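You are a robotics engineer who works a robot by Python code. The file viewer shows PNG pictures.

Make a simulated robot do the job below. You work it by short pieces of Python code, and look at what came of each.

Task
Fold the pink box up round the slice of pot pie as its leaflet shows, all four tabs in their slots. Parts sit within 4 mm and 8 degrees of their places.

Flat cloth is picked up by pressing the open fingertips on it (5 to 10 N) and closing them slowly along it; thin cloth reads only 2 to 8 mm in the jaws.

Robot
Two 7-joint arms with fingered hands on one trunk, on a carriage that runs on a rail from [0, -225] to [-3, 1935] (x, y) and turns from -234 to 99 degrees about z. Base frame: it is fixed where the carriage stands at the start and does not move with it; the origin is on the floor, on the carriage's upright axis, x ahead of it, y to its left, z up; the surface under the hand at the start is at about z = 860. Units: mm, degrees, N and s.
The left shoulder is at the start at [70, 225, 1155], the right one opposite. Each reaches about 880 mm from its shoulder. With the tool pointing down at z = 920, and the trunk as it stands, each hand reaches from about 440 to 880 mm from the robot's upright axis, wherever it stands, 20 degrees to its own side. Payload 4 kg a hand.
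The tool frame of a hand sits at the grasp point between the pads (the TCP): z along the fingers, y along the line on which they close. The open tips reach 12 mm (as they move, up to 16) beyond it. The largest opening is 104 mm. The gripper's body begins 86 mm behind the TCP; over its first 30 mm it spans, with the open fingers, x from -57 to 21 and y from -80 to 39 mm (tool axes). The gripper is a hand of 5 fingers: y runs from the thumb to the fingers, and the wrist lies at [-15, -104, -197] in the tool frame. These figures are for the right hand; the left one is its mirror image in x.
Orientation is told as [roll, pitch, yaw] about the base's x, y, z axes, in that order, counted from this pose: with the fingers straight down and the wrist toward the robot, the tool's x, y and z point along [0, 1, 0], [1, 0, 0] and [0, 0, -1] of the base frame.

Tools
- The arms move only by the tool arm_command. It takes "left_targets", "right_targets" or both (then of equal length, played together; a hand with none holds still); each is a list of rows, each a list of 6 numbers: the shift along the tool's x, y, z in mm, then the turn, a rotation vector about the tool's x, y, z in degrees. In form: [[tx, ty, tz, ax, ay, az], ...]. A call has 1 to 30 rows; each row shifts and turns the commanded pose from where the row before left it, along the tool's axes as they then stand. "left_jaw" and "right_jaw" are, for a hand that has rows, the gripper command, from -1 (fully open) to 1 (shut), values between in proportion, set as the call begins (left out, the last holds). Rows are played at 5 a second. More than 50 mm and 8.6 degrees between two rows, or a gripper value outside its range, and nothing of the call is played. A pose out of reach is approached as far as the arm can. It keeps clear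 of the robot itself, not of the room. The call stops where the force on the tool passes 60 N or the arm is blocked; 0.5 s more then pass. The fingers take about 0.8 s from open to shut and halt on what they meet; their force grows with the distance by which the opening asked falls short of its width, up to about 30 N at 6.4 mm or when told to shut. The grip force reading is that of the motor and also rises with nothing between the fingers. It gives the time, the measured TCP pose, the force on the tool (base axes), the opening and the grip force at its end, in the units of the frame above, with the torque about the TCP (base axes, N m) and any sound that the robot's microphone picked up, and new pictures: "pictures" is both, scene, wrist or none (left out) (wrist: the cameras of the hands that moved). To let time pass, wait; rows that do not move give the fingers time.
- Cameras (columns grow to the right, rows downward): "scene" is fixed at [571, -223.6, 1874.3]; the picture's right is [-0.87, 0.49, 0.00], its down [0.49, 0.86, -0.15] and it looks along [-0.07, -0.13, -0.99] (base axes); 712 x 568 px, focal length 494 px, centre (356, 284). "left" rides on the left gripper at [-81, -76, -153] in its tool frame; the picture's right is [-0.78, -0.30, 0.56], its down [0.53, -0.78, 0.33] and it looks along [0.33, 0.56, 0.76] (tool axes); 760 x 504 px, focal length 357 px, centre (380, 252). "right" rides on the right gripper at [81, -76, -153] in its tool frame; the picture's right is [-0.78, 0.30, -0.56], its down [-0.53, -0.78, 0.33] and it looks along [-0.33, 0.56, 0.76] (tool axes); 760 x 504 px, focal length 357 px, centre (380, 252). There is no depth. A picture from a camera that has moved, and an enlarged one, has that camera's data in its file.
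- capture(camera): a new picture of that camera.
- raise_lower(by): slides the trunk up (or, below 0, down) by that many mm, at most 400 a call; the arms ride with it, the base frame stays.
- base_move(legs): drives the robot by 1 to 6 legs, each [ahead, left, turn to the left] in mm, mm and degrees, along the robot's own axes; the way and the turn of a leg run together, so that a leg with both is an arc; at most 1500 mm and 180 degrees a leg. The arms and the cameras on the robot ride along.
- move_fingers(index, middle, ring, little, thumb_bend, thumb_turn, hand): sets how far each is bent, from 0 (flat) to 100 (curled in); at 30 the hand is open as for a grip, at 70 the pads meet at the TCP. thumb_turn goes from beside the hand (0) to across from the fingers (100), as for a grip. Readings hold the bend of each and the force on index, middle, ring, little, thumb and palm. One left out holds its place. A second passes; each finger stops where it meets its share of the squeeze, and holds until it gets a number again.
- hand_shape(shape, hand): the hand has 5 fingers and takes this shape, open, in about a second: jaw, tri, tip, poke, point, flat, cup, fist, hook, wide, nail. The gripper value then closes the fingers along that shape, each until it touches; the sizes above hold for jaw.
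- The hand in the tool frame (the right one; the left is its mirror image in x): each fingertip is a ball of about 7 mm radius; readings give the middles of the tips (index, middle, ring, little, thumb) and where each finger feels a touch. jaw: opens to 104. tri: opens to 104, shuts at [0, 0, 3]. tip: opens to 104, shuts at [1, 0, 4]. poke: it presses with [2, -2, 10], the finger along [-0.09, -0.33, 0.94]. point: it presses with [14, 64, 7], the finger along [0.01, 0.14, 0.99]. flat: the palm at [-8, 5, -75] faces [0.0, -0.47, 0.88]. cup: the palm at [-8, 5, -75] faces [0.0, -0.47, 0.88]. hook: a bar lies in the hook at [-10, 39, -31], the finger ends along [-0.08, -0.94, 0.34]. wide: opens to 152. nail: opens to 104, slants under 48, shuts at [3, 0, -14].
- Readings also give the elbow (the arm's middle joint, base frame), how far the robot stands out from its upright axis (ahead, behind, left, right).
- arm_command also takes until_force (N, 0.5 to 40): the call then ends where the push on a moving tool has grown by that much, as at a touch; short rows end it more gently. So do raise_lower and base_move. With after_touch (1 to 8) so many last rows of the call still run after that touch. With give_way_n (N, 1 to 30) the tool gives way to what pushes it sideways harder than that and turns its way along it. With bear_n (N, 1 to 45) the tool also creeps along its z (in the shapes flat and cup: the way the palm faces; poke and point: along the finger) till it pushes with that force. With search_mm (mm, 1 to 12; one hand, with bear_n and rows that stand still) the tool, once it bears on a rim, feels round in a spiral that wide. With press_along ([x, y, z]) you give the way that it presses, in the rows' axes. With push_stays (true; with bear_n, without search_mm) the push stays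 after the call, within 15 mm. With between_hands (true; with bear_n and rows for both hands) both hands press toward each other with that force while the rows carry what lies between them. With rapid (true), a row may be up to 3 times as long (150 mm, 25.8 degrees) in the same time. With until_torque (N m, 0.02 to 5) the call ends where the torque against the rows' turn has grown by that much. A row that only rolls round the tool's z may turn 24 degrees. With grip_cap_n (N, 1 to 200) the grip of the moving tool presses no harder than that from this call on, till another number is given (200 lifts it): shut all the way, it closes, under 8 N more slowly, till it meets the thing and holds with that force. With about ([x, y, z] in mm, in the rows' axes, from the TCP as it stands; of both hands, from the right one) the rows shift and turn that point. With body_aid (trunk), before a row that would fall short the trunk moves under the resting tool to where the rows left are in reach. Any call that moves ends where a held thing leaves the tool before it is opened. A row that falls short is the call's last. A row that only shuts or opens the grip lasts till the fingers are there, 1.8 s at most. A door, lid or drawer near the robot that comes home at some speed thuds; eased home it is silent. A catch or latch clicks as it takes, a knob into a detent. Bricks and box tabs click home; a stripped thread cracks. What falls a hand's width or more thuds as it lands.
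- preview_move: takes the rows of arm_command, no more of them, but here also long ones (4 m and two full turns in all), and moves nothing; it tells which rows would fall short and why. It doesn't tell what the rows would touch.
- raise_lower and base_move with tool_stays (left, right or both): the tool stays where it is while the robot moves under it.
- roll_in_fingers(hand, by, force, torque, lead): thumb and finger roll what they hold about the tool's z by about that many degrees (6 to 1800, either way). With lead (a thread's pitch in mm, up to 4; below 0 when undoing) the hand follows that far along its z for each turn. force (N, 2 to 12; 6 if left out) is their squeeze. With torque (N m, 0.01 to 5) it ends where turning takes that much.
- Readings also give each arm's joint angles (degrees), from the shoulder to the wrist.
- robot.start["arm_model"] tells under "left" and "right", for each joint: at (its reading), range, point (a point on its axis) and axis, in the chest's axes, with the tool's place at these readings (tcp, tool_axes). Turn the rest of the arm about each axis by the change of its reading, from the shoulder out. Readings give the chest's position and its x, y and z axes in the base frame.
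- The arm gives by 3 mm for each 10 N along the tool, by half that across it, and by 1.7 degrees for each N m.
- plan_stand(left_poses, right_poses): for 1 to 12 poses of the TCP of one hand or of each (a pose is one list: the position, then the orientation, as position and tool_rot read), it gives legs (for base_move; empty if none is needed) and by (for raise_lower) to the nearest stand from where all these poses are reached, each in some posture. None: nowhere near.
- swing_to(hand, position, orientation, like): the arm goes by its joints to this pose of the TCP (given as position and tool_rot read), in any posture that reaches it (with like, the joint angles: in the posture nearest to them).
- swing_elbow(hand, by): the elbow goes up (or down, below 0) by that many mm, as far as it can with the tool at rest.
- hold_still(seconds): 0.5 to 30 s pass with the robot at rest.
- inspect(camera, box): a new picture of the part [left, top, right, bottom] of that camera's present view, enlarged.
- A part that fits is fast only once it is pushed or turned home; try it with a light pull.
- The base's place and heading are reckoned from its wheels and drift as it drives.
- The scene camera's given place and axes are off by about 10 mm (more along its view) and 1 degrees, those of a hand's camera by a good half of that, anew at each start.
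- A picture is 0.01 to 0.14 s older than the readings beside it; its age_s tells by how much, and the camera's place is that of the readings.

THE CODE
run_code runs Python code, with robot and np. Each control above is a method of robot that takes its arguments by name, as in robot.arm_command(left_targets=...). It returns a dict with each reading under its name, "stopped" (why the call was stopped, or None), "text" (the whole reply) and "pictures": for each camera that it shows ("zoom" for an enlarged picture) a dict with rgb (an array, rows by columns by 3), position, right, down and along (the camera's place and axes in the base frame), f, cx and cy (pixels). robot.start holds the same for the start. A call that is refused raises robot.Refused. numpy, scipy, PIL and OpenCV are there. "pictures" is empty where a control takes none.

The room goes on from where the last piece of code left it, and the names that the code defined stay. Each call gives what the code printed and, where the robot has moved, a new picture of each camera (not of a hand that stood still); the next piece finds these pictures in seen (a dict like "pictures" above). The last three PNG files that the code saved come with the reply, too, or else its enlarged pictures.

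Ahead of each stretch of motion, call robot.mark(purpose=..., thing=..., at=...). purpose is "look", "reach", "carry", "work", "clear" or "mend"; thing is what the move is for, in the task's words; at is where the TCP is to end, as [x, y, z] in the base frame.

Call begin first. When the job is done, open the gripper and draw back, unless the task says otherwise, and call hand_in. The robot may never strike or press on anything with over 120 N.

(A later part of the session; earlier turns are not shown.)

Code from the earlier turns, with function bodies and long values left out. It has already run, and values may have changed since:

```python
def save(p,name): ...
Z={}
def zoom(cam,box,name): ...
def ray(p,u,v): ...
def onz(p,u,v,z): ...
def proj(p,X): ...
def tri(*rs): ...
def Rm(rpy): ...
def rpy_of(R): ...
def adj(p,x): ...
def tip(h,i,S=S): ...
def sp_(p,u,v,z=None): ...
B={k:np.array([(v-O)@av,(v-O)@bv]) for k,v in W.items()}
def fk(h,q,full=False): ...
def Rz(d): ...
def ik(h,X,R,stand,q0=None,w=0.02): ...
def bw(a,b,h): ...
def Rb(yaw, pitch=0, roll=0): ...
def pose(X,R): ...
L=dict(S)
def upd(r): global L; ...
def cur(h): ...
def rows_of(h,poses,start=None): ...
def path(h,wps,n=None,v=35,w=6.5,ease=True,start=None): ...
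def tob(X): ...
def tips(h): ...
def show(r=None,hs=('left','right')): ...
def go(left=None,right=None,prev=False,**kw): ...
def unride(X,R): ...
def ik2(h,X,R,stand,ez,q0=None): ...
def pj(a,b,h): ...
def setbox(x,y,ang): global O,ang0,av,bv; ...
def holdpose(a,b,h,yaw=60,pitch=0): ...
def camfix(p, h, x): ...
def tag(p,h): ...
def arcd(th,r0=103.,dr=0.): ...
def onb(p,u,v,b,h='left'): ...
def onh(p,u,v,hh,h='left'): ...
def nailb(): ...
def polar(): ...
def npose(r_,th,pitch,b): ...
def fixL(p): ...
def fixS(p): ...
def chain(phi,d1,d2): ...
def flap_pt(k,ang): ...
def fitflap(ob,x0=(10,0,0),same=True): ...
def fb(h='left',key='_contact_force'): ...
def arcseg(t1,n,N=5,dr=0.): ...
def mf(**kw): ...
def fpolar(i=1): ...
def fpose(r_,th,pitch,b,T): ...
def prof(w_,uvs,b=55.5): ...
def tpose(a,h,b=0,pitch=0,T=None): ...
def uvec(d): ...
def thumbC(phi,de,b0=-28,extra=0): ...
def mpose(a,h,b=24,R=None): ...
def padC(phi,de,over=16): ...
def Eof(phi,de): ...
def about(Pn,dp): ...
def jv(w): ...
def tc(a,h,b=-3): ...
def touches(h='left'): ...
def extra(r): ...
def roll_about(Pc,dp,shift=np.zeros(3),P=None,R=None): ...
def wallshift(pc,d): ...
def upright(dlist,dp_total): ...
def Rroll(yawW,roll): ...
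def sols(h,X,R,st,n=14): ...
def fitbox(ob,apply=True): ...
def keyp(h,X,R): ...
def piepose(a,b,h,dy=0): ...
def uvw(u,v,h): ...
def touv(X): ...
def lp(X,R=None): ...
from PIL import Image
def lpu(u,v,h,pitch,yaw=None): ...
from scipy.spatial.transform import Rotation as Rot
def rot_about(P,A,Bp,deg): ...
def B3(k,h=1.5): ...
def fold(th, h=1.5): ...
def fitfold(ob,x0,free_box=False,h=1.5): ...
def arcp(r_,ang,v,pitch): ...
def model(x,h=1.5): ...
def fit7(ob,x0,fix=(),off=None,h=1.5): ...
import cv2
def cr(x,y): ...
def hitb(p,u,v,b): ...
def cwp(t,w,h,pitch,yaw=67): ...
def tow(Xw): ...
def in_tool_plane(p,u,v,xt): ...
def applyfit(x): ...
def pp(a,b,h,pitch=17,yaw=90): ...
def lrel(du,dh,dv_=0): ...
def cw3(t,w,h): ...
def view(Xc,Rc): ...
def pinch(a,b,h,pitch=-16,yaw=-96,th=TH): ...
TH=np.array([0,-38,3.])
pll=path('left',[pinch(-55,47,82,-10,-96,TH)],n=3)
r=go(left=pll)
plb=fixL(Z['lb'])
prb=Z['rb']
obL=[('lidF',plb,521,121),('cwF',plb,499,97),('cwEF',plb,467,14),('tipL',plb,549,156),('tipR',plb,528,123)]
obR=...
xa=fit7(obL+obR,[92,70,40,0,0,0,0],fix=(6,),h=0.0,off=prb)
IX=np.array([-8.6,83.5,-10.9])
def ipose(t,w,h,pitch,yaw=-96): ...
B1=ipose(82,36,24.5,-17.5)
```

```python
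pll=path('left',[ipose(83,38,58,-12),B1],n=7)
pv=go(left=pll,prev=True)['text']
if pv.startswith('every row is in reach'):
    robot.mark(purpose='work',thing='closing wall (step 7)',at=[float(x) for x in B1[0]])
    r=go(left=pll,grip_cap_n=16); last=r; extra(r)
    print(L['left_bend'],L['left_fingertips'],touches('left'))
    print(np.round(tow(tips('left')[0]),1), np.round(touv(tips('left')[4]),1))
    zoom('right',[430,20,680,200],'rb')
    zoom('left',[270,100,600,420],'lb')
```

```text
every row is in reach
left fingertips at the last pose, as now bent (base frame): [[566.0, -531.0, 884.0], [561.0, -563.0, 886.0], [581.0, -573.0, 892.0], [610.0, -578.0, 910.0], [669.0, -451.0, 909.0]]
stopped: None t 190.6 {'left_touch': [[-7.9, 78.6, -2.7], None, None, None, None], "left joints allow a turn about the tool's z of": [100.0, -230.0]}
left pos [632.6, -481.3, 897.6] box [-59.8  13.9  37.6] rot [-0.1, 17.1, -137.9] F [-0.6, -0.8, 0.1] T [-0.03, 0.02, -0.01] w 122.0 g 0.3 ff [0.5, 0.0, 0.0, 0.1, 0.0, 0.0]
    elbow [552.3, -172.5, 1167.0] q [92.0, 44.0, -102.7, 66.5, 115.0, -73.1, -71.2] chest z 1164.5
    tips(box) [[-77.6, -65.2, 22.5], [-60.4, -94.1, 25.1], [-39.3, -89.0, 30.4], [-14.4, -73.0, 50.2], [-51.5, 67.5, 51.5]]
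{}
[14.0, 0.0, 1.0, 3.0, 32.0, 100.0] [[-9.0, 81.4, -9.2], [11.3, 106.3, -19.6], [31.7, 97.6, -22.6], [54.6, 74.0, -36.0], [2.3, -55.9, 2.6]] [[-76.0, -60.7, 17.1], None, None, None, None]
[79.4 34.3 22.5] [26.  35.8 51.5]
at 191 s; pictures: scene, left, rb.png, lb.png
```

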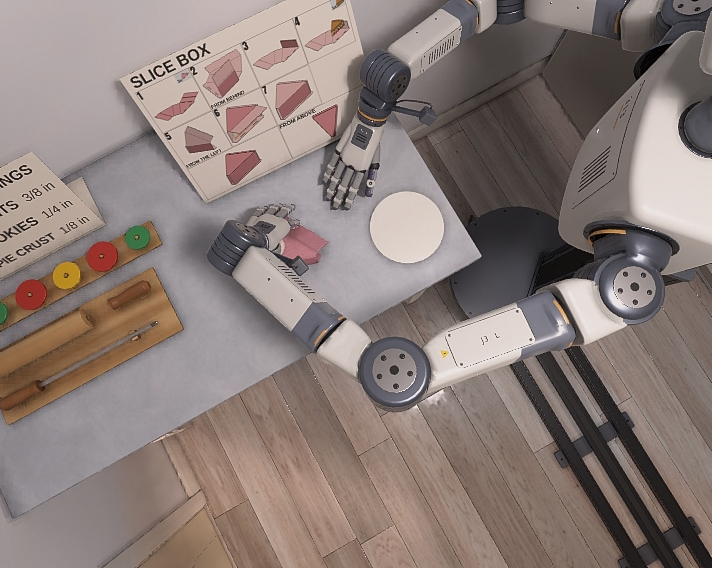

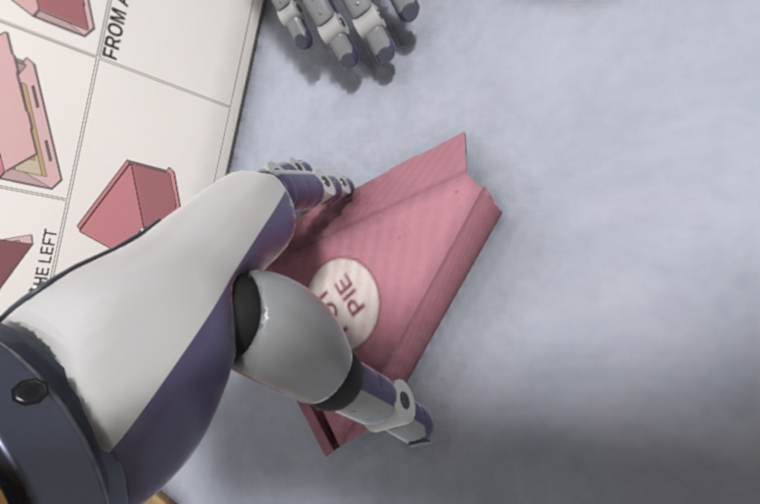

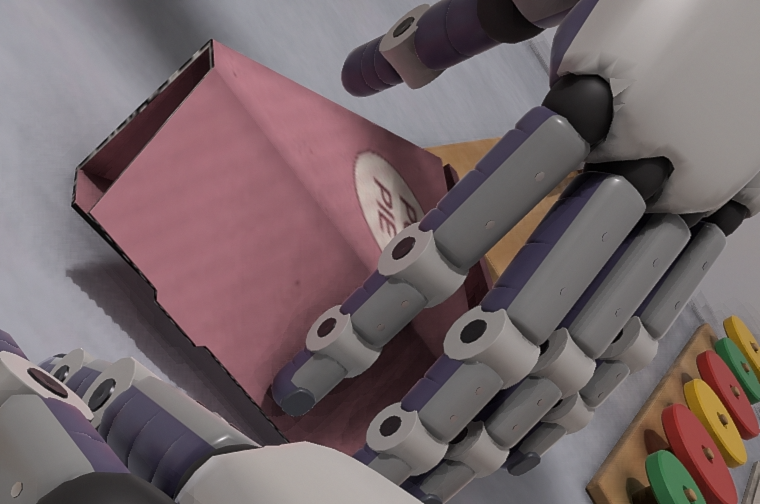

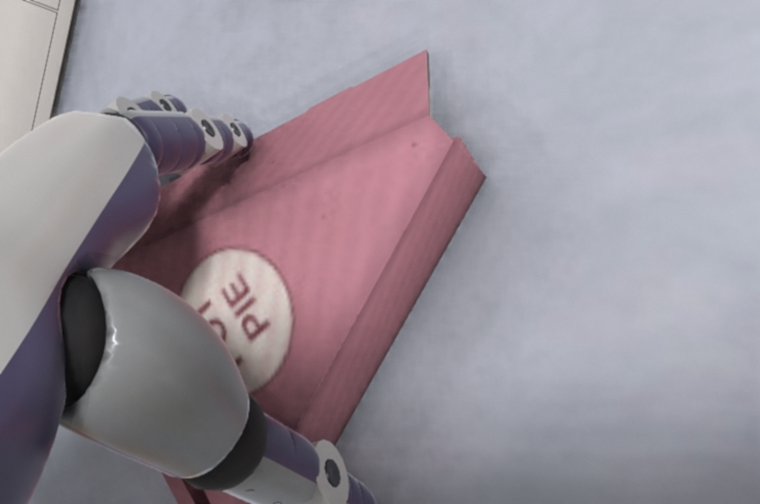

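```python
r=robot.move_fingers(hand='left',thumb_bend=49); upd(r); last=r; extra(r)
print(L['left_bend'],L['left_fingertips'],L['left_finger forces'],touches('left'))
print(np.round(tow(tips('left')[0]),1), np.round(touv(tips('left')[4]),1))
zoom('right',[430,20,680,200],'rb')
zoom('left',[270,100,600,460],'lb')
```

```text
{'left_mean force': [-0.31, -0.33, 0.29], 'right_mean force': [-0.08, 0.1, 0.06]}
[11.0, 0.0, 1.0, 3.0, 32.0, 100.0] [[-8.5, 84.2, -12.2], [11.3, 106.3, -19.6], [31.7, 97.6, -22.6], [54.6, 74.0, -36.0], [2.9, -54.9, 3.4]] [0.1, 0.1, 0.0, 0.0, 0.0, 0.0] []
[80.7 37.1 24.6] [25.5 35.4 50.6]
at 192 s; pictures: scene, rb.png, lb.png
```

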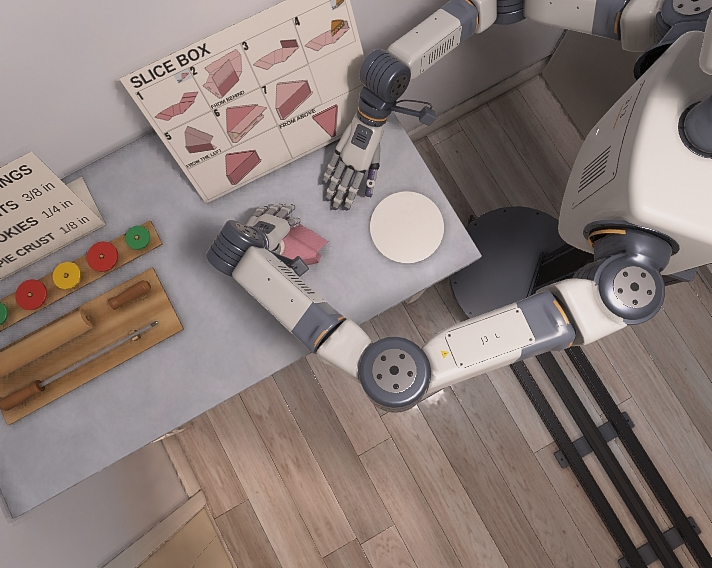

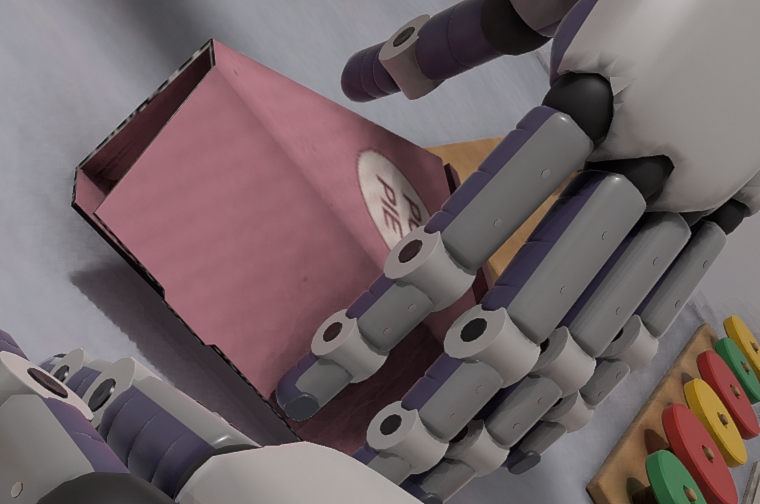

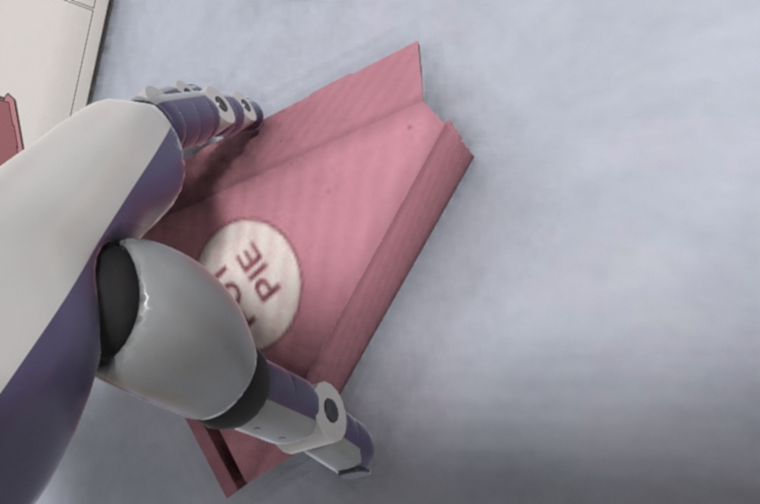

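```python
print(r['text'])
```

```text
time_s: 192.0
left_position: [633.0, -481.0, 897.7]
left_tool_rot: [-0.1, 17.1, -137.9]
left_contact_force: [-0.5, -0.4, -0.6]
left_mean force: [-0.31, -0.33, 0.29]
left_ft_torque: [-0.02, 0.04, -0.01]
left_grip_width: 124.3
left_grip_force: 0.3
left_shape: fingers
left_bend: [11.0, 0.0, 1.0, 3.0, 32.0, 100.0]
left_finger forces: [0.1, 0.1, 0.0, 0.0, 0.0, 0.0]
left_fingertips: [[-8.5, 84.2, -12.2], [11.3, 106.3, -19.6], [31.7, 97.6, -22.6], [54.6, 74.0, -36.0], [2.9, -54.9, 3.4]]
left_joint angles: [92.0, 44.0, -102.7, 66.5, 115.0, -73.1, -71.2]
left_elbow: [552.3, -172.5, 1167.0]
right_position: [383.6, -566.2, 859.4]
right_tool_rot: [0.3, -1.1, 32.1]
right_contact_force: [-0.1, 0.0, 0.0]
right_mean force: [-0.08, 0.1, 0.06]
right_ft_torque: [0.0, -0.01, 0.0]
right_grip_width: 0.0
right_grip_force: 0.0
right_shape: flat
right_bend: [0.0, 0.0, 0.0, 3.0, 70.0, 0.0]
right_finger forces: [0.1, 0.0, 0.1, 0.0, 0.1, 0.0]
right_fingertips: [[12.5, 96.0, -25.5], [-10.6, 106.0, -18.9], [-31.6, 98.6, -23.1], [-54.6, 73.0, -33.4], [39.5, 55.9, -46.8]]
right_joint angles: [60.1, 19.9, -68.4, 90.9, 74.3, -63.6, -19.8]
right_elbow: [-9.0, -695.5, 1009.5]
trunk travel left (down, up): [-660.0, 280.0]
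robot x, y, heading: [1.0, -213.6, -49.0]
stands out: [679.0, 1879.0, 1642.0, 397.0]
chest position: [0.8, -215.0, 1164.5]
chest axes: [[0.6533, -0.7571, 0.0], [0.7571, 0.6533, 0.0], [0.0, 0.0, 1.0]]
at 192 s; pictures: none, as the robot has not moved
```

```python
r=robot.move_fingers(hand='left',thumb_bend=49,index=14); upd(r); last=r; extra(r)
print(L['left_bend'],L['left_fingertips'],L['left_finger forces'],touches('left'))
print(np.round(tow(tips('left')[0]),1), np.round(touv(tips('left')[4]),1))
zoom('right',[430,20,680,200],'rb')
zoom('left',[270,100,600,460],'lb')
```

```text
{'left_mean force': [-0.31, -0.19, 0.17], 'right_mean force': [-0.02, -0.08, 0.2]}
[14.0, 0.0, 1.0, 3.0, 32.0, 100.0] [[-9.3, 80.8, -9.7], [11.3, 106.3, -19.6], [31.7, 97.6, -22.6], [54.6, 74.0, -36.0], [3.7, -55.5, 1.4]] [0.2, 0.0, 0.1, 0.0, 0.0, 0.0] []
[78.9 33.6 23.2] [25.  34.7 52.7]
at 194 s; pictures: scene, rb.png, lb.png
```

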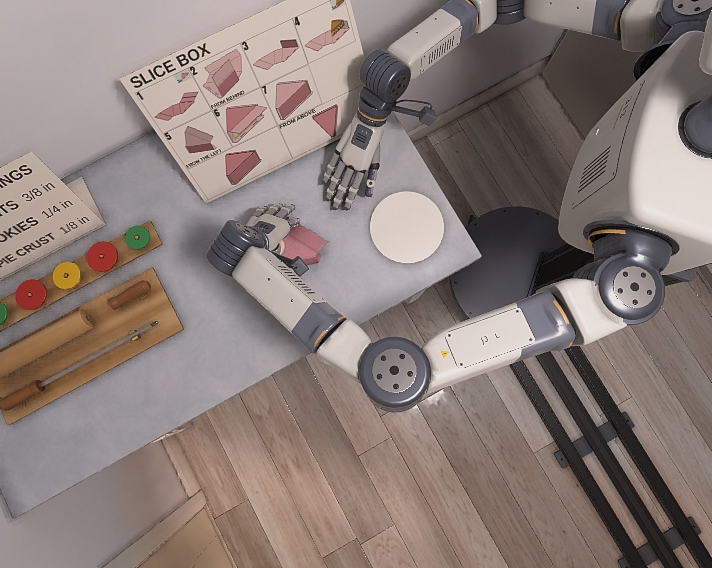

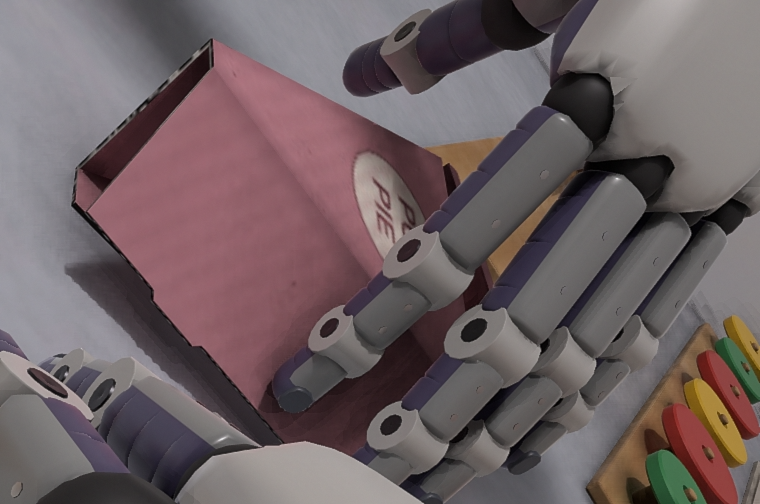

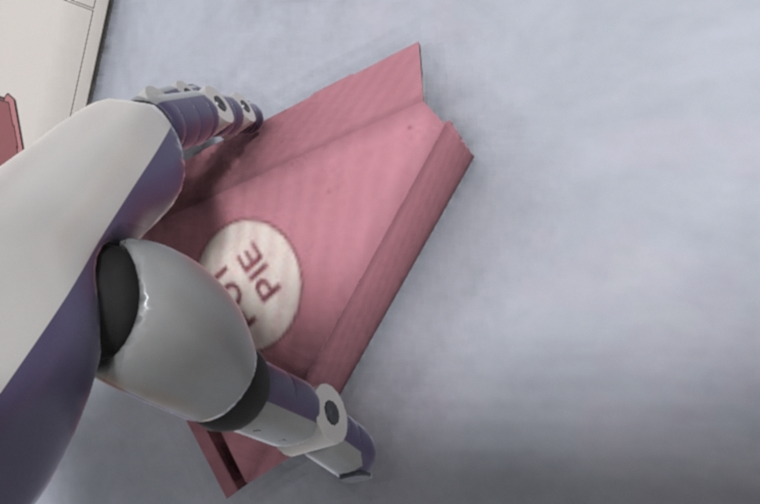

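```python
r=robot.move_fingers(hand='left',thumb_bend=50,thumb_turn=100,index=16,middle=2,ring=3,little=5); upd(r); last=r; extra(r)
print(L['left_bend'],L['left_fingertips'],L['left_finger forces'],touches('left'))
print(np.round(tow(tips('left')[0]),1), np.round(touv(tips('left')[4]),1))
zoom('right',[430,20,680,200],'rb')
zoom('left',[200,100,600,460],'lb')
```

```text
{'left_mean force': [-0.13, -0.37, 0.18], 'right_mean force': [0.16, -0.07, -0.01]}
[15.0, 2.0, 2.0, 6.0, 32.0, 100.0] [[-8.6, 80.2, -9.2], [11.0, 103.1, -16.9], [31.9, 95.2, -19.7], [53.3, 72.0, -30.9], [3.1, -51.2, 3.2]] [0.5, 0.0, 0.1, 0.1, 0.0, 0.0] [[-75.3, -59.9, 17.9], None, None, None, None]
[79.5 32.8 22.9] [21.9 37.  49.7]
at 195 s; pictures: scene, left, rb.png, lb.png
```

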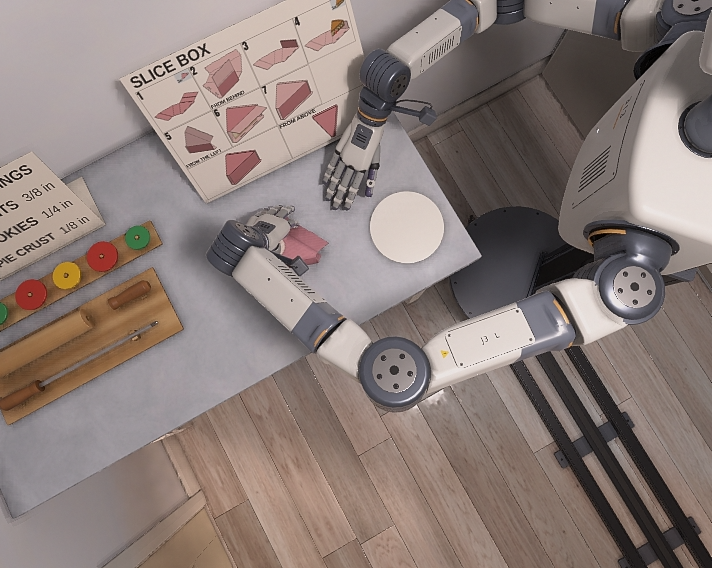

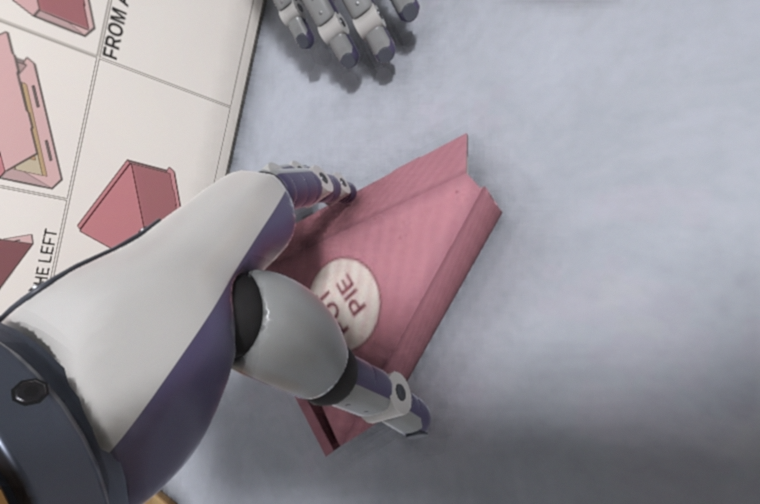

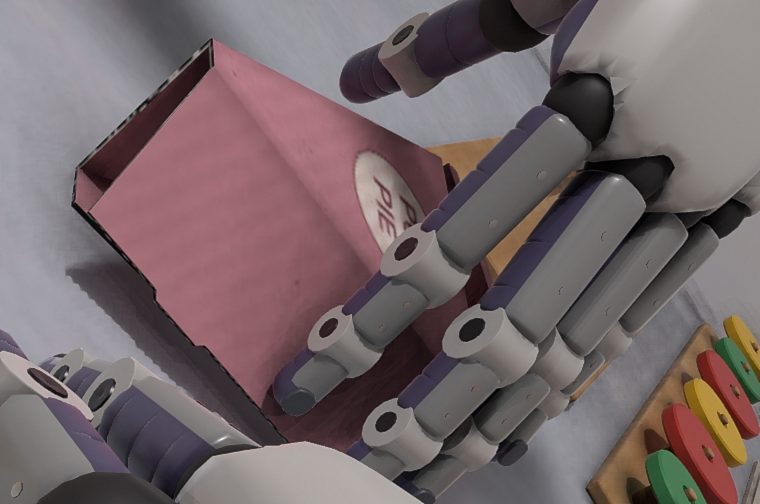

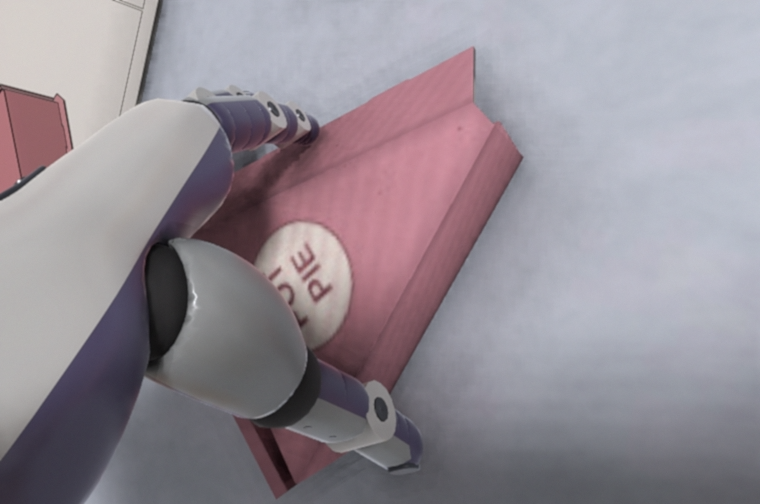

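```python
r=robot.move_fingers(hand='left',thumb_bend=57,thumb_turn=100,index=16); upd(r); last=r; extra(r)
print(L['left_bend'],L['left_fingertips'],L['left_finger forces'],touches('left'))
print(np.round(tow(tips('left')[0]),1), np.round(touv(tips('left')[4]),1))
zoom('right',[430,20,680,200],'rb')
zoom('left',[200,100,600,460],'lb')
```

```text
{'left_mean force': [-0.31, -0.1, 0.12], 'right_mean force': [0.21, -0.19, -0.21]}
[17.0, 2.0, 3.0, 5.0, 32.0, 100.0] [[-9.9, 76.2, -6.4], [11.0, 103.1, -16.9], [32.5, 94.0, -21.3], [53.3, 72.0, -30.9], [2.9, -45.5, 3.7]] [0.3, 0.0, 0.1, 0.1, 0.0, 0.0] [[-75.8, -53.7, 15.4], None, None, None, None]
[77.  28.7 21.4] [17.3 39.6 47.5]
at 197 s; pictures: scene, left, rb.png, lb.png
```

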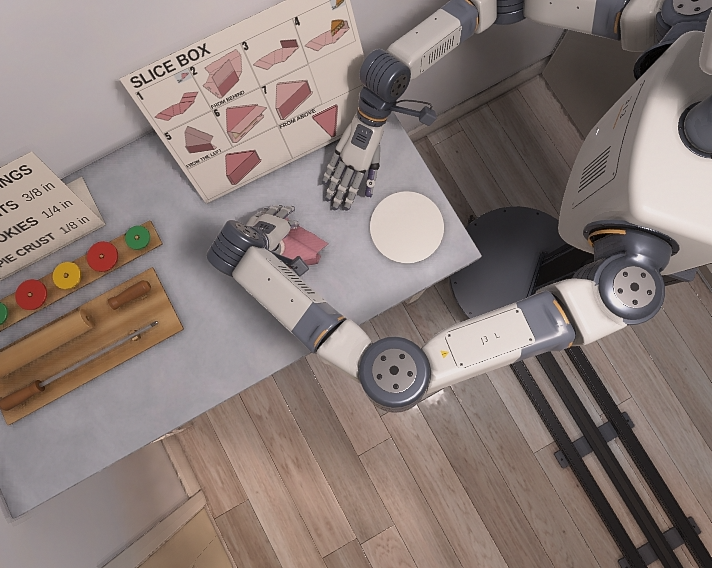

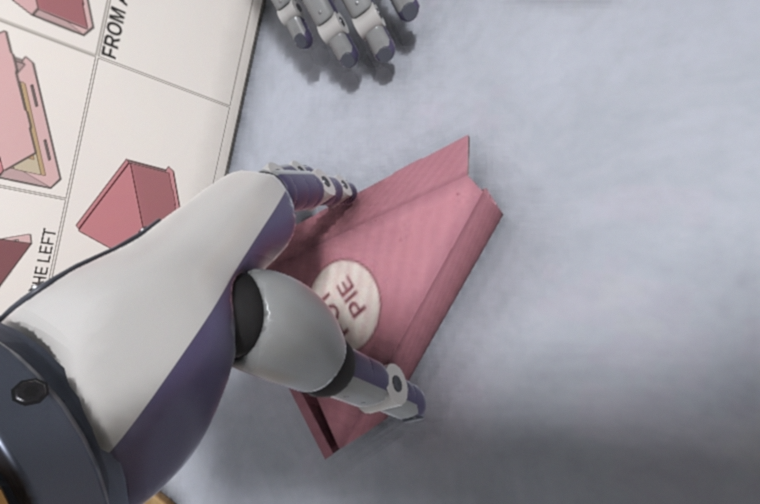

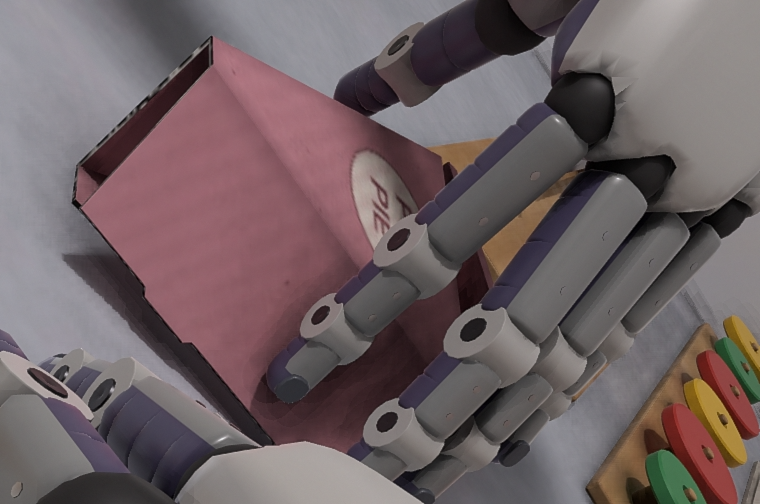

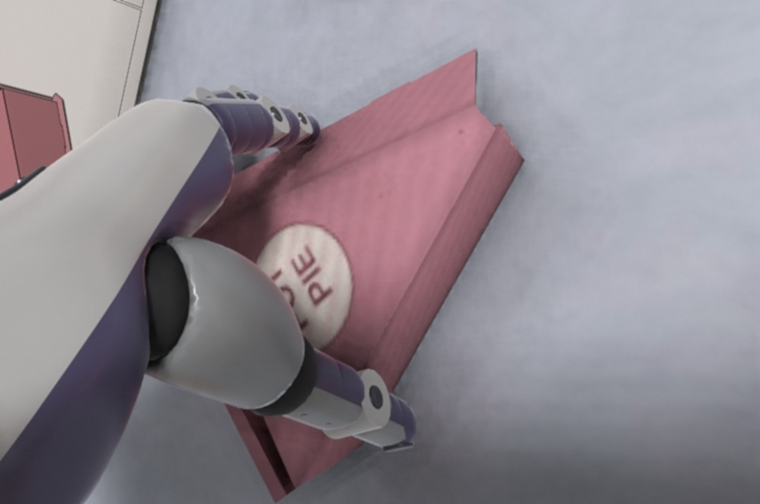

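```python
def rep():
    print(L['left_bend'],L['left_fingertips'][0],L['left_fingertips'][4],L['left_finger forces'],L['left_contact_force'],touches('left'))
    print('index twh',np.round(tow(tips('left')[0]),1),'thumb uvh',np.round(touv(tips('left')[4]),1))
    zoom('right',[430,20,680,200],'rb')
    zoom('left',[200,100,600,460],'lb')
r=robot.move_fingers(hand='left',thumb_bend=65,thumb_turn=100,index=25); upd(r); last=r; extra(r); rep()
```

```text
{'left_mean force': [-0.24, 0.0, 1.16], 'right_mean force': [0.21, 0.07, -0.02]}
[25.0, 2.0, 3.0, 5.0, 33.0, 100.0] [-7.0, 64.2, 0.1] [4.1, -36.7, 5.5] [4.1, 0.1, 0.0, 0.0, 2.3, 0.0] [-2.0, -0.7, 2.6] [[-71.0, -43.2, 18.0], None, None, None, [-50.6, 41.8, 51.0]]
index twh [75.8 15.7 21. ] thumb uvh [ 9.8 43.2 45. ]
at 199 s; pictures: scene, left, rb.png, lb.png
```

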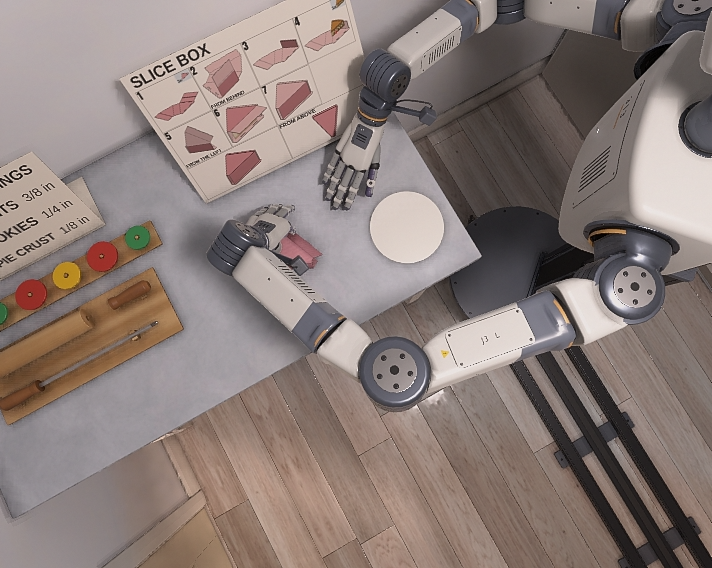

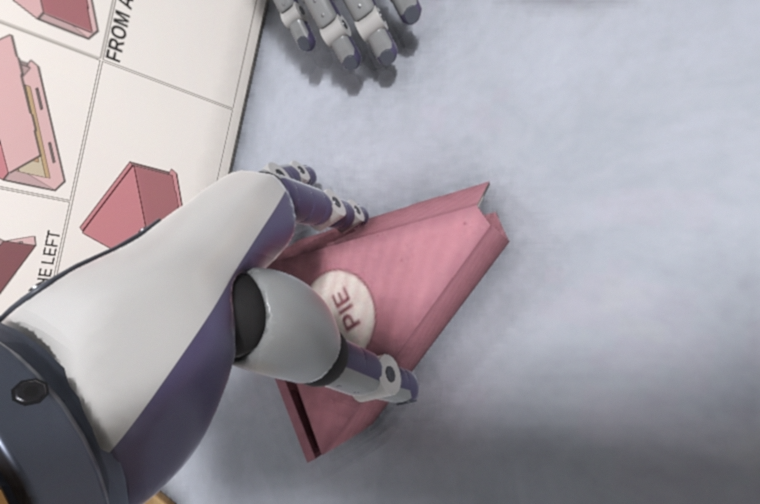

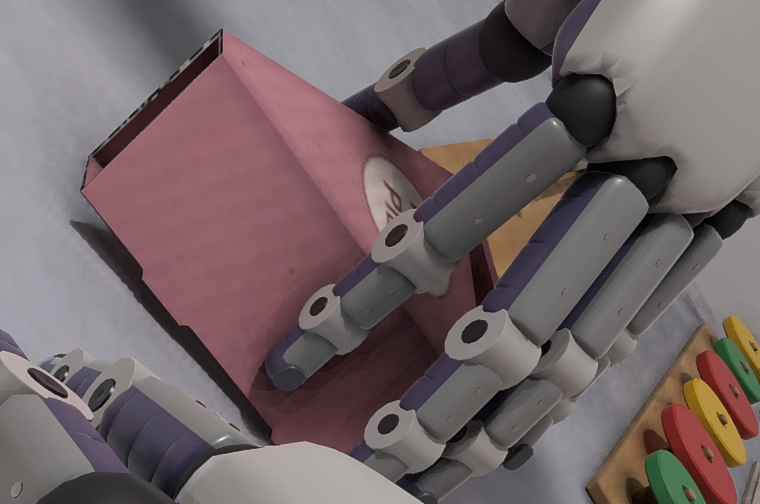

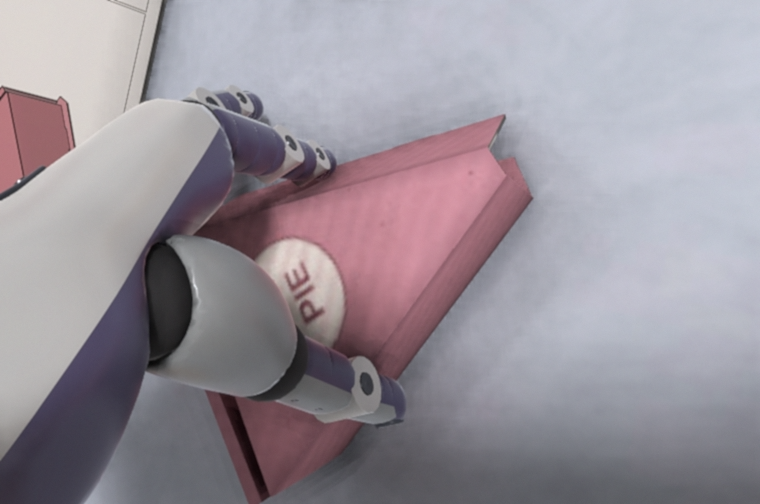

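```python
plb=fixL(Z['lb']); prb=Z['rb']
obL=[('lidF',plb,507,175),('cwF',plb,489,148),('cwEF',plb,503,114),('tipL',plb,533,198),('tipR',plb,514,157),('lidB',plb,270,497)]
obR=[('lidF',prb,219,28),('cwF',prb,223,54),('cwEF',prb,83,189),('tipL',prb,89,155),('t3a',prb,139,279),('t3b',prb,178,326)]
xa=fit7(obL+obR,[92,90,65,0,0,-5,0],fix=(6,),h=0.0,off=prb)
xb=fit7(obL+obR,[92,90,65,0,0,-5,0],h=0.0,off=prb)
applyfit(xa); x0=xa.copy(); x0[3:]=0
P=model(x0,0.0)
for k in ['cwF','cwB','cwEF','cwEB','t3a','t3b','t4a','t4b']: print(k,np.round(tow(bw(*P[k])),1))
print('index',np.round(tow(tips('left')[0]),1),'thumb',np.round(touv(tips('left')[4]),1),[np.round(tob(t),1) for t in tips('left')[::4]])
```

```text
th1,th2,th3,dx,dy,rot,tilt [92.9 90.2 59.8  7.5  5.4 -5.6  0. ] off [ 0.5 -2. ] res [ 0.2 -0.2 -0.5  0.3 -0.3 -0.3  0.2 -0.3  0.4  0.5  0.3 -0.3  0.1  1.4
 -0.1 -0.3 -0.5  1.   0.6  0.5  0.3 -1.1 -0.4 -1.6]
th1,th2,th3,dx,dy,rot,tilt [92.7 90.2 59.7  7.5  5.5 -5.5  0.3] off [ 0.5 -1.9] res [ 0.3 -0.4 -0.5  0.1 -0.2 -0.3  0.2 -0.2  0.4  0.5  0.1 -0.1  0.   1.3
 -0.2 -0.3 -0.5  1.1  0.7  0.5  0.3 -1.1 -0.4 -1.6]
old [ 668.1 -531.3  862. ] -41.54990293448235
new [ 673.3 -536.4  862. ] -47.10328351553516
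cwF [ 1.7  1.9 50.9]
cwB [141.9   2.   45.5]
cwEF [ 0.3 25.9  6.8]
cwEB [140.4  26.1   1.2]
t3a [30.3 26.9  3.8]
t3b [48.4 27.   3. ]
t4a [96.4 26.9  1.4]
t4b [114.5  27.    0.4]
index [76.2 23.3 21. ] thumb [ 8.9 56.2 45. ] [array([-76.6, -53.9,  21. ]), array([-64.3,  44.2,  45. ])]
at 199 s; pictures: none, as the robot has not moved
```

```python
r=robot.move_fingers(hand='left',thumb_bend=66,thumb_turn=100,index=32); upd(r); last=r; extra(r); rep()
```

```text
{'left_mean force': [-1.33, -1.14, 2.29], 'right_mean force': [-0.21, 0.01, 0.25]}
[32.0, 2.0, 3.0, 0.0, 33.0, 100.0] [-6.5, 55.8, 3.6] [-0.9, -40.3, 4.5] [2.8, 0.0, 0.0, 0.0, 2.2, 0.1] [-0.4, -0.9, 1.7] [[-74.3, -39.5, 17.5], None, None, None, [-66.5, 39.6, 51.9]]
index twh [72.3 14.5 19.6] thumb uvh [14.6 60.3 46.7]
at 200 s; pictures: scene, left, rb.png, lb.png
```

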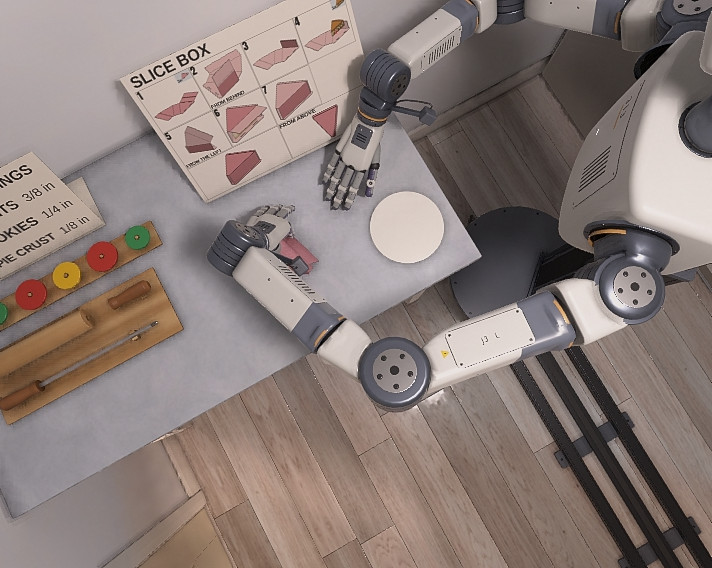

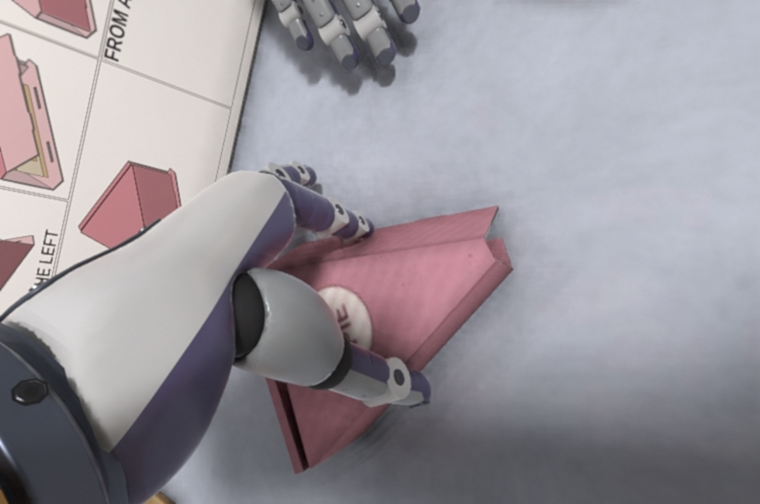

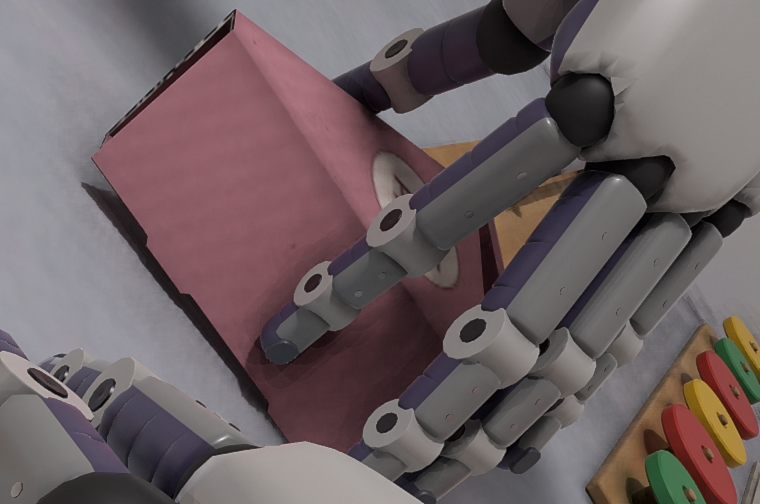

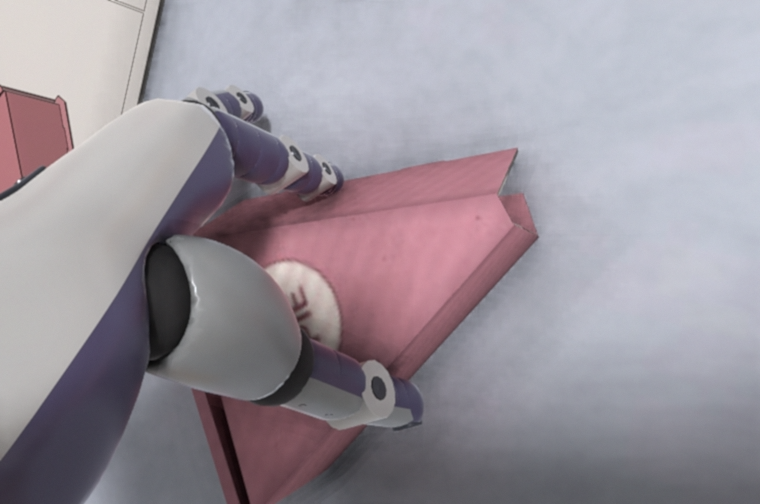

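```python
plb=fixL(Z['lb']); prb=Z['rb']
obL=[('lidF',plb,514,223),('cwF',plb,498,194),('cwEF',plb,516,148),('tipL',plb,539,236),('tipR',plb,524,193)]
obR=[('lidF',prb,233,9),('cwF',prb,234,32),('cwEF',prb,92,157),('t3a',prb,147,246),('t3b',prb,180,293),('t4a',prb,267,412)]
xa=fit7(obL+obR,[92,90,65,0,0,-5,0],fix=(6,),h=0.0,off=prb)
xb=fit7(obL+obR,[92,90,65,0,0,-5,0],h=0.0,off=prb)
applyfit(xa); x0=xa.copy(); x0[3:]=0
P=model(x0,0.0)
for k in ['cwF','cwB','cwEF','cwEB','t3a','t3b','t4a','t4b']: print(k,np.round(tow(bw(*P[k])),1))
print('index',np.round(tow(tips('left')[0]),1),'thumb',np.round(touv(tips('left')[4]),1),[np.round(tob(t),1) for t in tips('left')[::4]])
print(bw(-60,0,0))
```

```text
th1,th2,th3,dx,dy,rot,tilt [92.9 91.1 59.   4.1  8.  -4.7  0. ] off [ 2.2 -3.5] res [ 0.3  0.  -0.4  0.2  0.1 -0.2  0.1 -0.3 -0.   0.2  0.2  0.9  0.3 -0.7
  0.1  0.8 -0.5 -0.4 -0.2 -0.3  0.1 -0.3]
th1,th2,th3,dx,dy,rot,tilt [92.6 91.4 58.8  4.2  8.  -4.7  0.4] off [ 2.2 -3.4] res [ 0.3 -0.1 -0.4  0.1  0.2 -0.2  0.  -0.2 -0.1  0.3  0.2  0.8  0.3 -0.7
  0.1  0.8 -0.5 -0.4 -0.2 -0.3  0.1 -0.3]
old [ 673.3 -536.4  862. ] -47.10328351553516
new [ 678.1 -537.2  862. ] -51.83683353634554
cwF [ 1.7  1.9 50.7]
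cwB [141.9   1.9  43.7]
cwEF [-0.2 25.9  6.6]
cwEB [139.8  26.   -0.6]
t3a [29.8 26.9  3.3]
t3b [47.8 27.   2.3]
t4a [95.8 26.9  0.1]
t4b [113.9  27.   -1.1]
index [76.  23.3 19.6] thumb [ 8.6 70.5 46.7] [array([-76.7, -53.7,  19.6]), array([-77.4,  38.7,  46.7])]
[ 641. -490.  860.]
at 200 s; pictures: none, as the robot has not moved
```

```python
def lmove(dW,rotW=None,about=None,n=2,**kw):
    X,R=cur('left')
    dT=R.T@np.array(dW,float)
    rv=np.zeros(3) if rotW is None else R.T@np.array(rotW,float)
    if rotW is not None:
        # constant world shift and turn about a world point
        poses=[]
        for i in range(1,n+1):
            Q=Rot.from_rotvec(np.radians(np.array(rotW,float))*i/n).as_matrix()
            poses.append((about+Q@(X-about)+np.array(dW,float)*i/n,Q@R))
        return go(left=poses,**kw)
    r=robot.arm_command(left_targets=[list(map(float,np.r_[dT/n,0,0,0]))]*n,**kw); upd(r); return r
robot.mark(purpose='work',thing='closing wall (step 7)',at=[float(x) for x in cur('left')[0]+[0,0,3.5]])
r=lmove([0,0,3.5],grip_cap_n=200); last=r; extra(r); rep()
```

```text
{'stopped in row 2 (left hand)': 'the held thing left the tool; the commanded pose is now the measured one'}
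[34.0, 2.0, 3.0, 5.0, 33.0, 100.0] [-5.8, 51.3, 4.8] [-5.6, -43.0, 5.0] [1.1, 0.0, 0.0, 0.1, 1.9, 0.1] [-0.2, 0.9, 1.7] [[-73.8, -46.1, 16.7], None, None, None, [-79.5, 32.4, 49.7]]
index twh [76.3 18.8 21.8] thumb uvh [11.5 73.3 49.2]
at 201 s; pictures: scene, left, rb.png, lb.png
```

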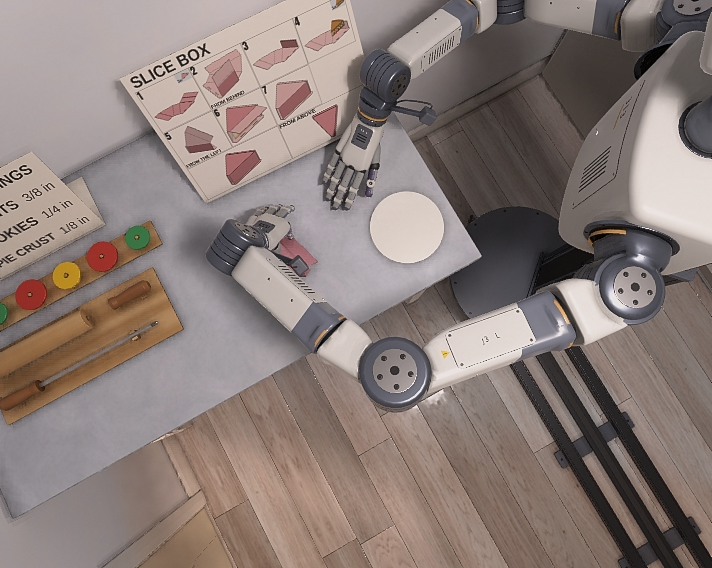

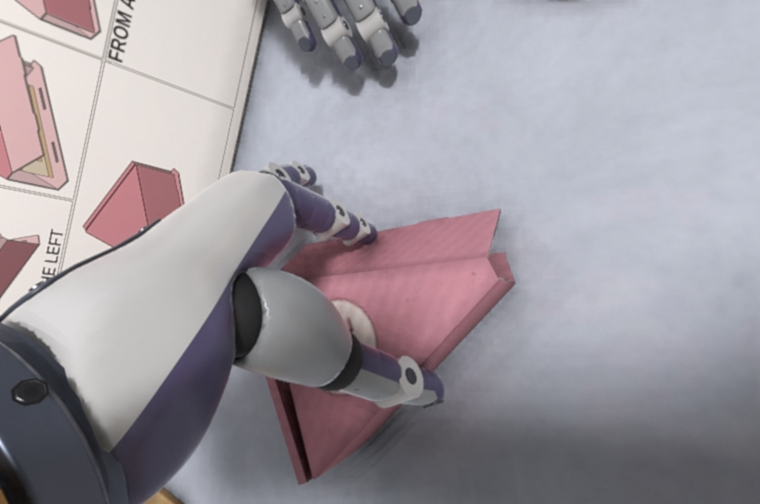

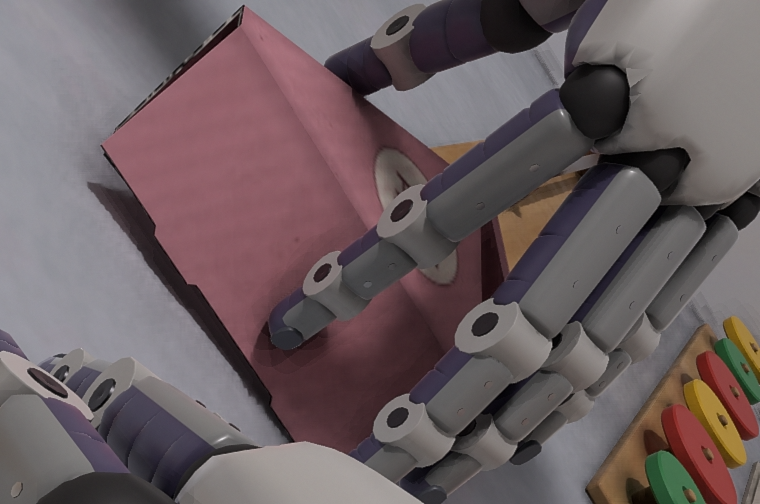

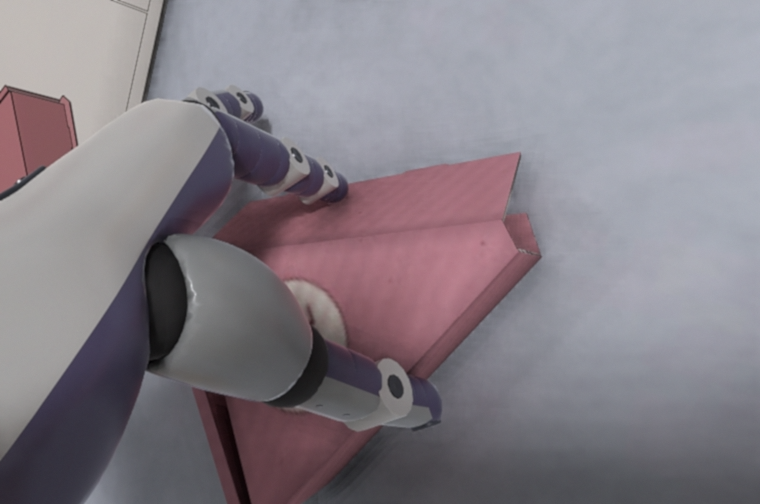

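```python
plb=fixL(Z['lb']); prb=Z['rb']
obL=[('lidF',plb,518,249),('cwF',plb,503,219),('cwEF',plb,518,152),('tipL',plb,541,257),('tipR',plb,526,212)]
obR=[('lidF',prb,243,4),('cwF',prb,243,24),('cwEF',prb,103,146),('t3a',prb,155,235),('t3b',prb,188,283),('t4a',prb,271,402)]
xa=fit7(obL+obR,[92,90,65,0,0,-5,0],fix=(6,),h=0.0,off=prb)
xb=fit7(obL+obR,[92,90,65,0,0,-5,0],h=0.0,off=prb)
print(r['text'][:1500])
zoom('scene',[235,195,365,299],'sh')
```

```text
th1,th2,th3,dx,dy,rot,tilt [92.9 93.4 49.5  5.8  8.6  0.3  0. ] off [ 0.6 -5.8] res [ 0.3 -0.1 -0.7  0.5 -0.   0.1  0.4 -1.1  0.2  0.4 -0.1  0.9  0.   0.6
  0.3  0.1 -0.1 -0.6 -0.2 -0.7  0.1 -0.2]
th1,th2,th3,dx,dy,rot,tilt [91.9 94.3 48.5  6.3  8.8  0.3  1.4] off [ 0.6 -5.4] res [ 0.5 -0.4 -0.4  0.1  0.2 -0.   0.  -0.7 -0.1  0.8  0.   0.6 -0.   0.5
  0.1  0.3 -0.1 -0.5 -0.2 -0.6  0.2 -0.2]
time_s: 201.0
left_position: [632.0, -481.2, 901.4]
left_tool_rot: [-0.2, 17.0, -137.7]
left_contact_force: [-0.2, 0.9, 1.7]
left_ft_torque: [-0.02, 0.01, 0.06]
left_grip_width: 79.6
left_grip_force: 1.2
left_shape: fingers
left_bend: [34.0, 2.0, 3.0, 5.0, 33.0, 100.0]
left_finger forces: [1.1, 0.0, 0.0, 0.1, 1.9, 0.1]
left_fingertips: [[-5.8, 51.3, 4.8], [11.0, 103.1, -16.9], [32.5, 94.0, -21.3], [52.3, 73.0, -32.8], [-5.6, -43.0, 5.0]]
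left_touch: [[-4.5, 49.5, 10.7], -, -, -, [-4.5, -35.4, 2.2]]
left_joint angles: [92.2, 44.0, -102.4, 66.5, 115.0, -73.5, -71.0]
left_elbow: [551.3, -174.0, 1172.0]
right_position: [383.5, -566.0, 859.6]
right_tool_rot: [0.3, -1.1, 32.1]
right_contact_force: [-0.1, 0.2, -0.8]
right_ft_torque: [0.0, -0.04, 0.01]
right_grip_width: 0.0
right_grip_force: 0.0
right_shape: flat
right_bend: [0.0, 0.0, 0.0, 2.0, 70.0, 0.0]
right_finger forces: [0.0, 0.0, 0.1, 0.0, 0.0, 0.1]
right_fingertips: [[12.5, 96.0, -25.5], [-10.6, 106.0, -18.9], [-31.6, 98.6, -23.1], [-54.6, 72.8, -33.5], [39.5, 55.9, -46.8]]
right_joint angles: [60.1, 19.9, -68.4, 90.9, 74.3, -63.6, -19.8]
right_elbow: [-9.0, -695.5, 1009.5]
left joints allow a turn about the tool's z of: [100.0, -230.0]
trunk travel left (down, up): [-660.0, 280.0]
robot x, y, heading: [1.0, -213.6, -49.0]
stands out: [678.0, 1879.0, 1642.0, 397.0]
chest position: [0.6, -214.8, 1164.6]
chest axes: [[0.6533, -0.7571, 0.0003], [0.7571, 0.6533, 0.0], [-0.0002, 0.0002, 1.0]]
stopped in row 2 (left hand): the hel
at 201 s; pictures: sh.png
```

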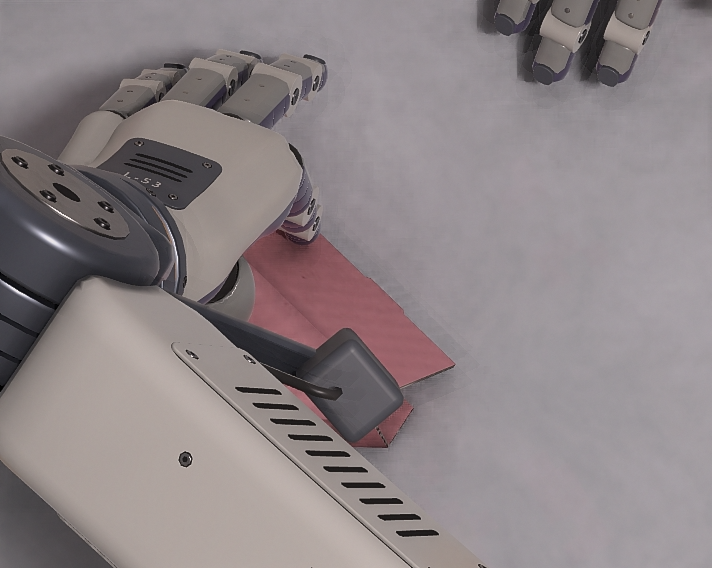

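```python
applyfit(xa)
p0=robot.start['pictures']['scene']
im=p0['rgb'][170:360,170:400]
Image.fromarray(cv2.resize(im,None,fx=4,fy=4,interpolation=cv2.INTER_CUBIC)).save('start.png')
p0f=fixS(p0)
for k in ['tipL','tipR','sideB','baseC']: print(k,np.round(bw(*B[k],1.5),1),np.round((np.array(proj(p0f,bw(*B[k],1.5)))-170)*4))
```

```text
old [ 678.1 -537.2  862. ] -51.83683353634554
new [ 688.7 -536.2  862. ] -51.49435787996168
tipL [ 606.1 -423.9  861.5] [540. 424.]
tipR [ 590.8 -432.6  861.5] [558. 395.]
sideB [ 727.4 -494.4  861.5] [276. 420.]
baseC [ 631.  -565.6  861.5] [375. 219.]
at 201 s; pictures: start.png
```

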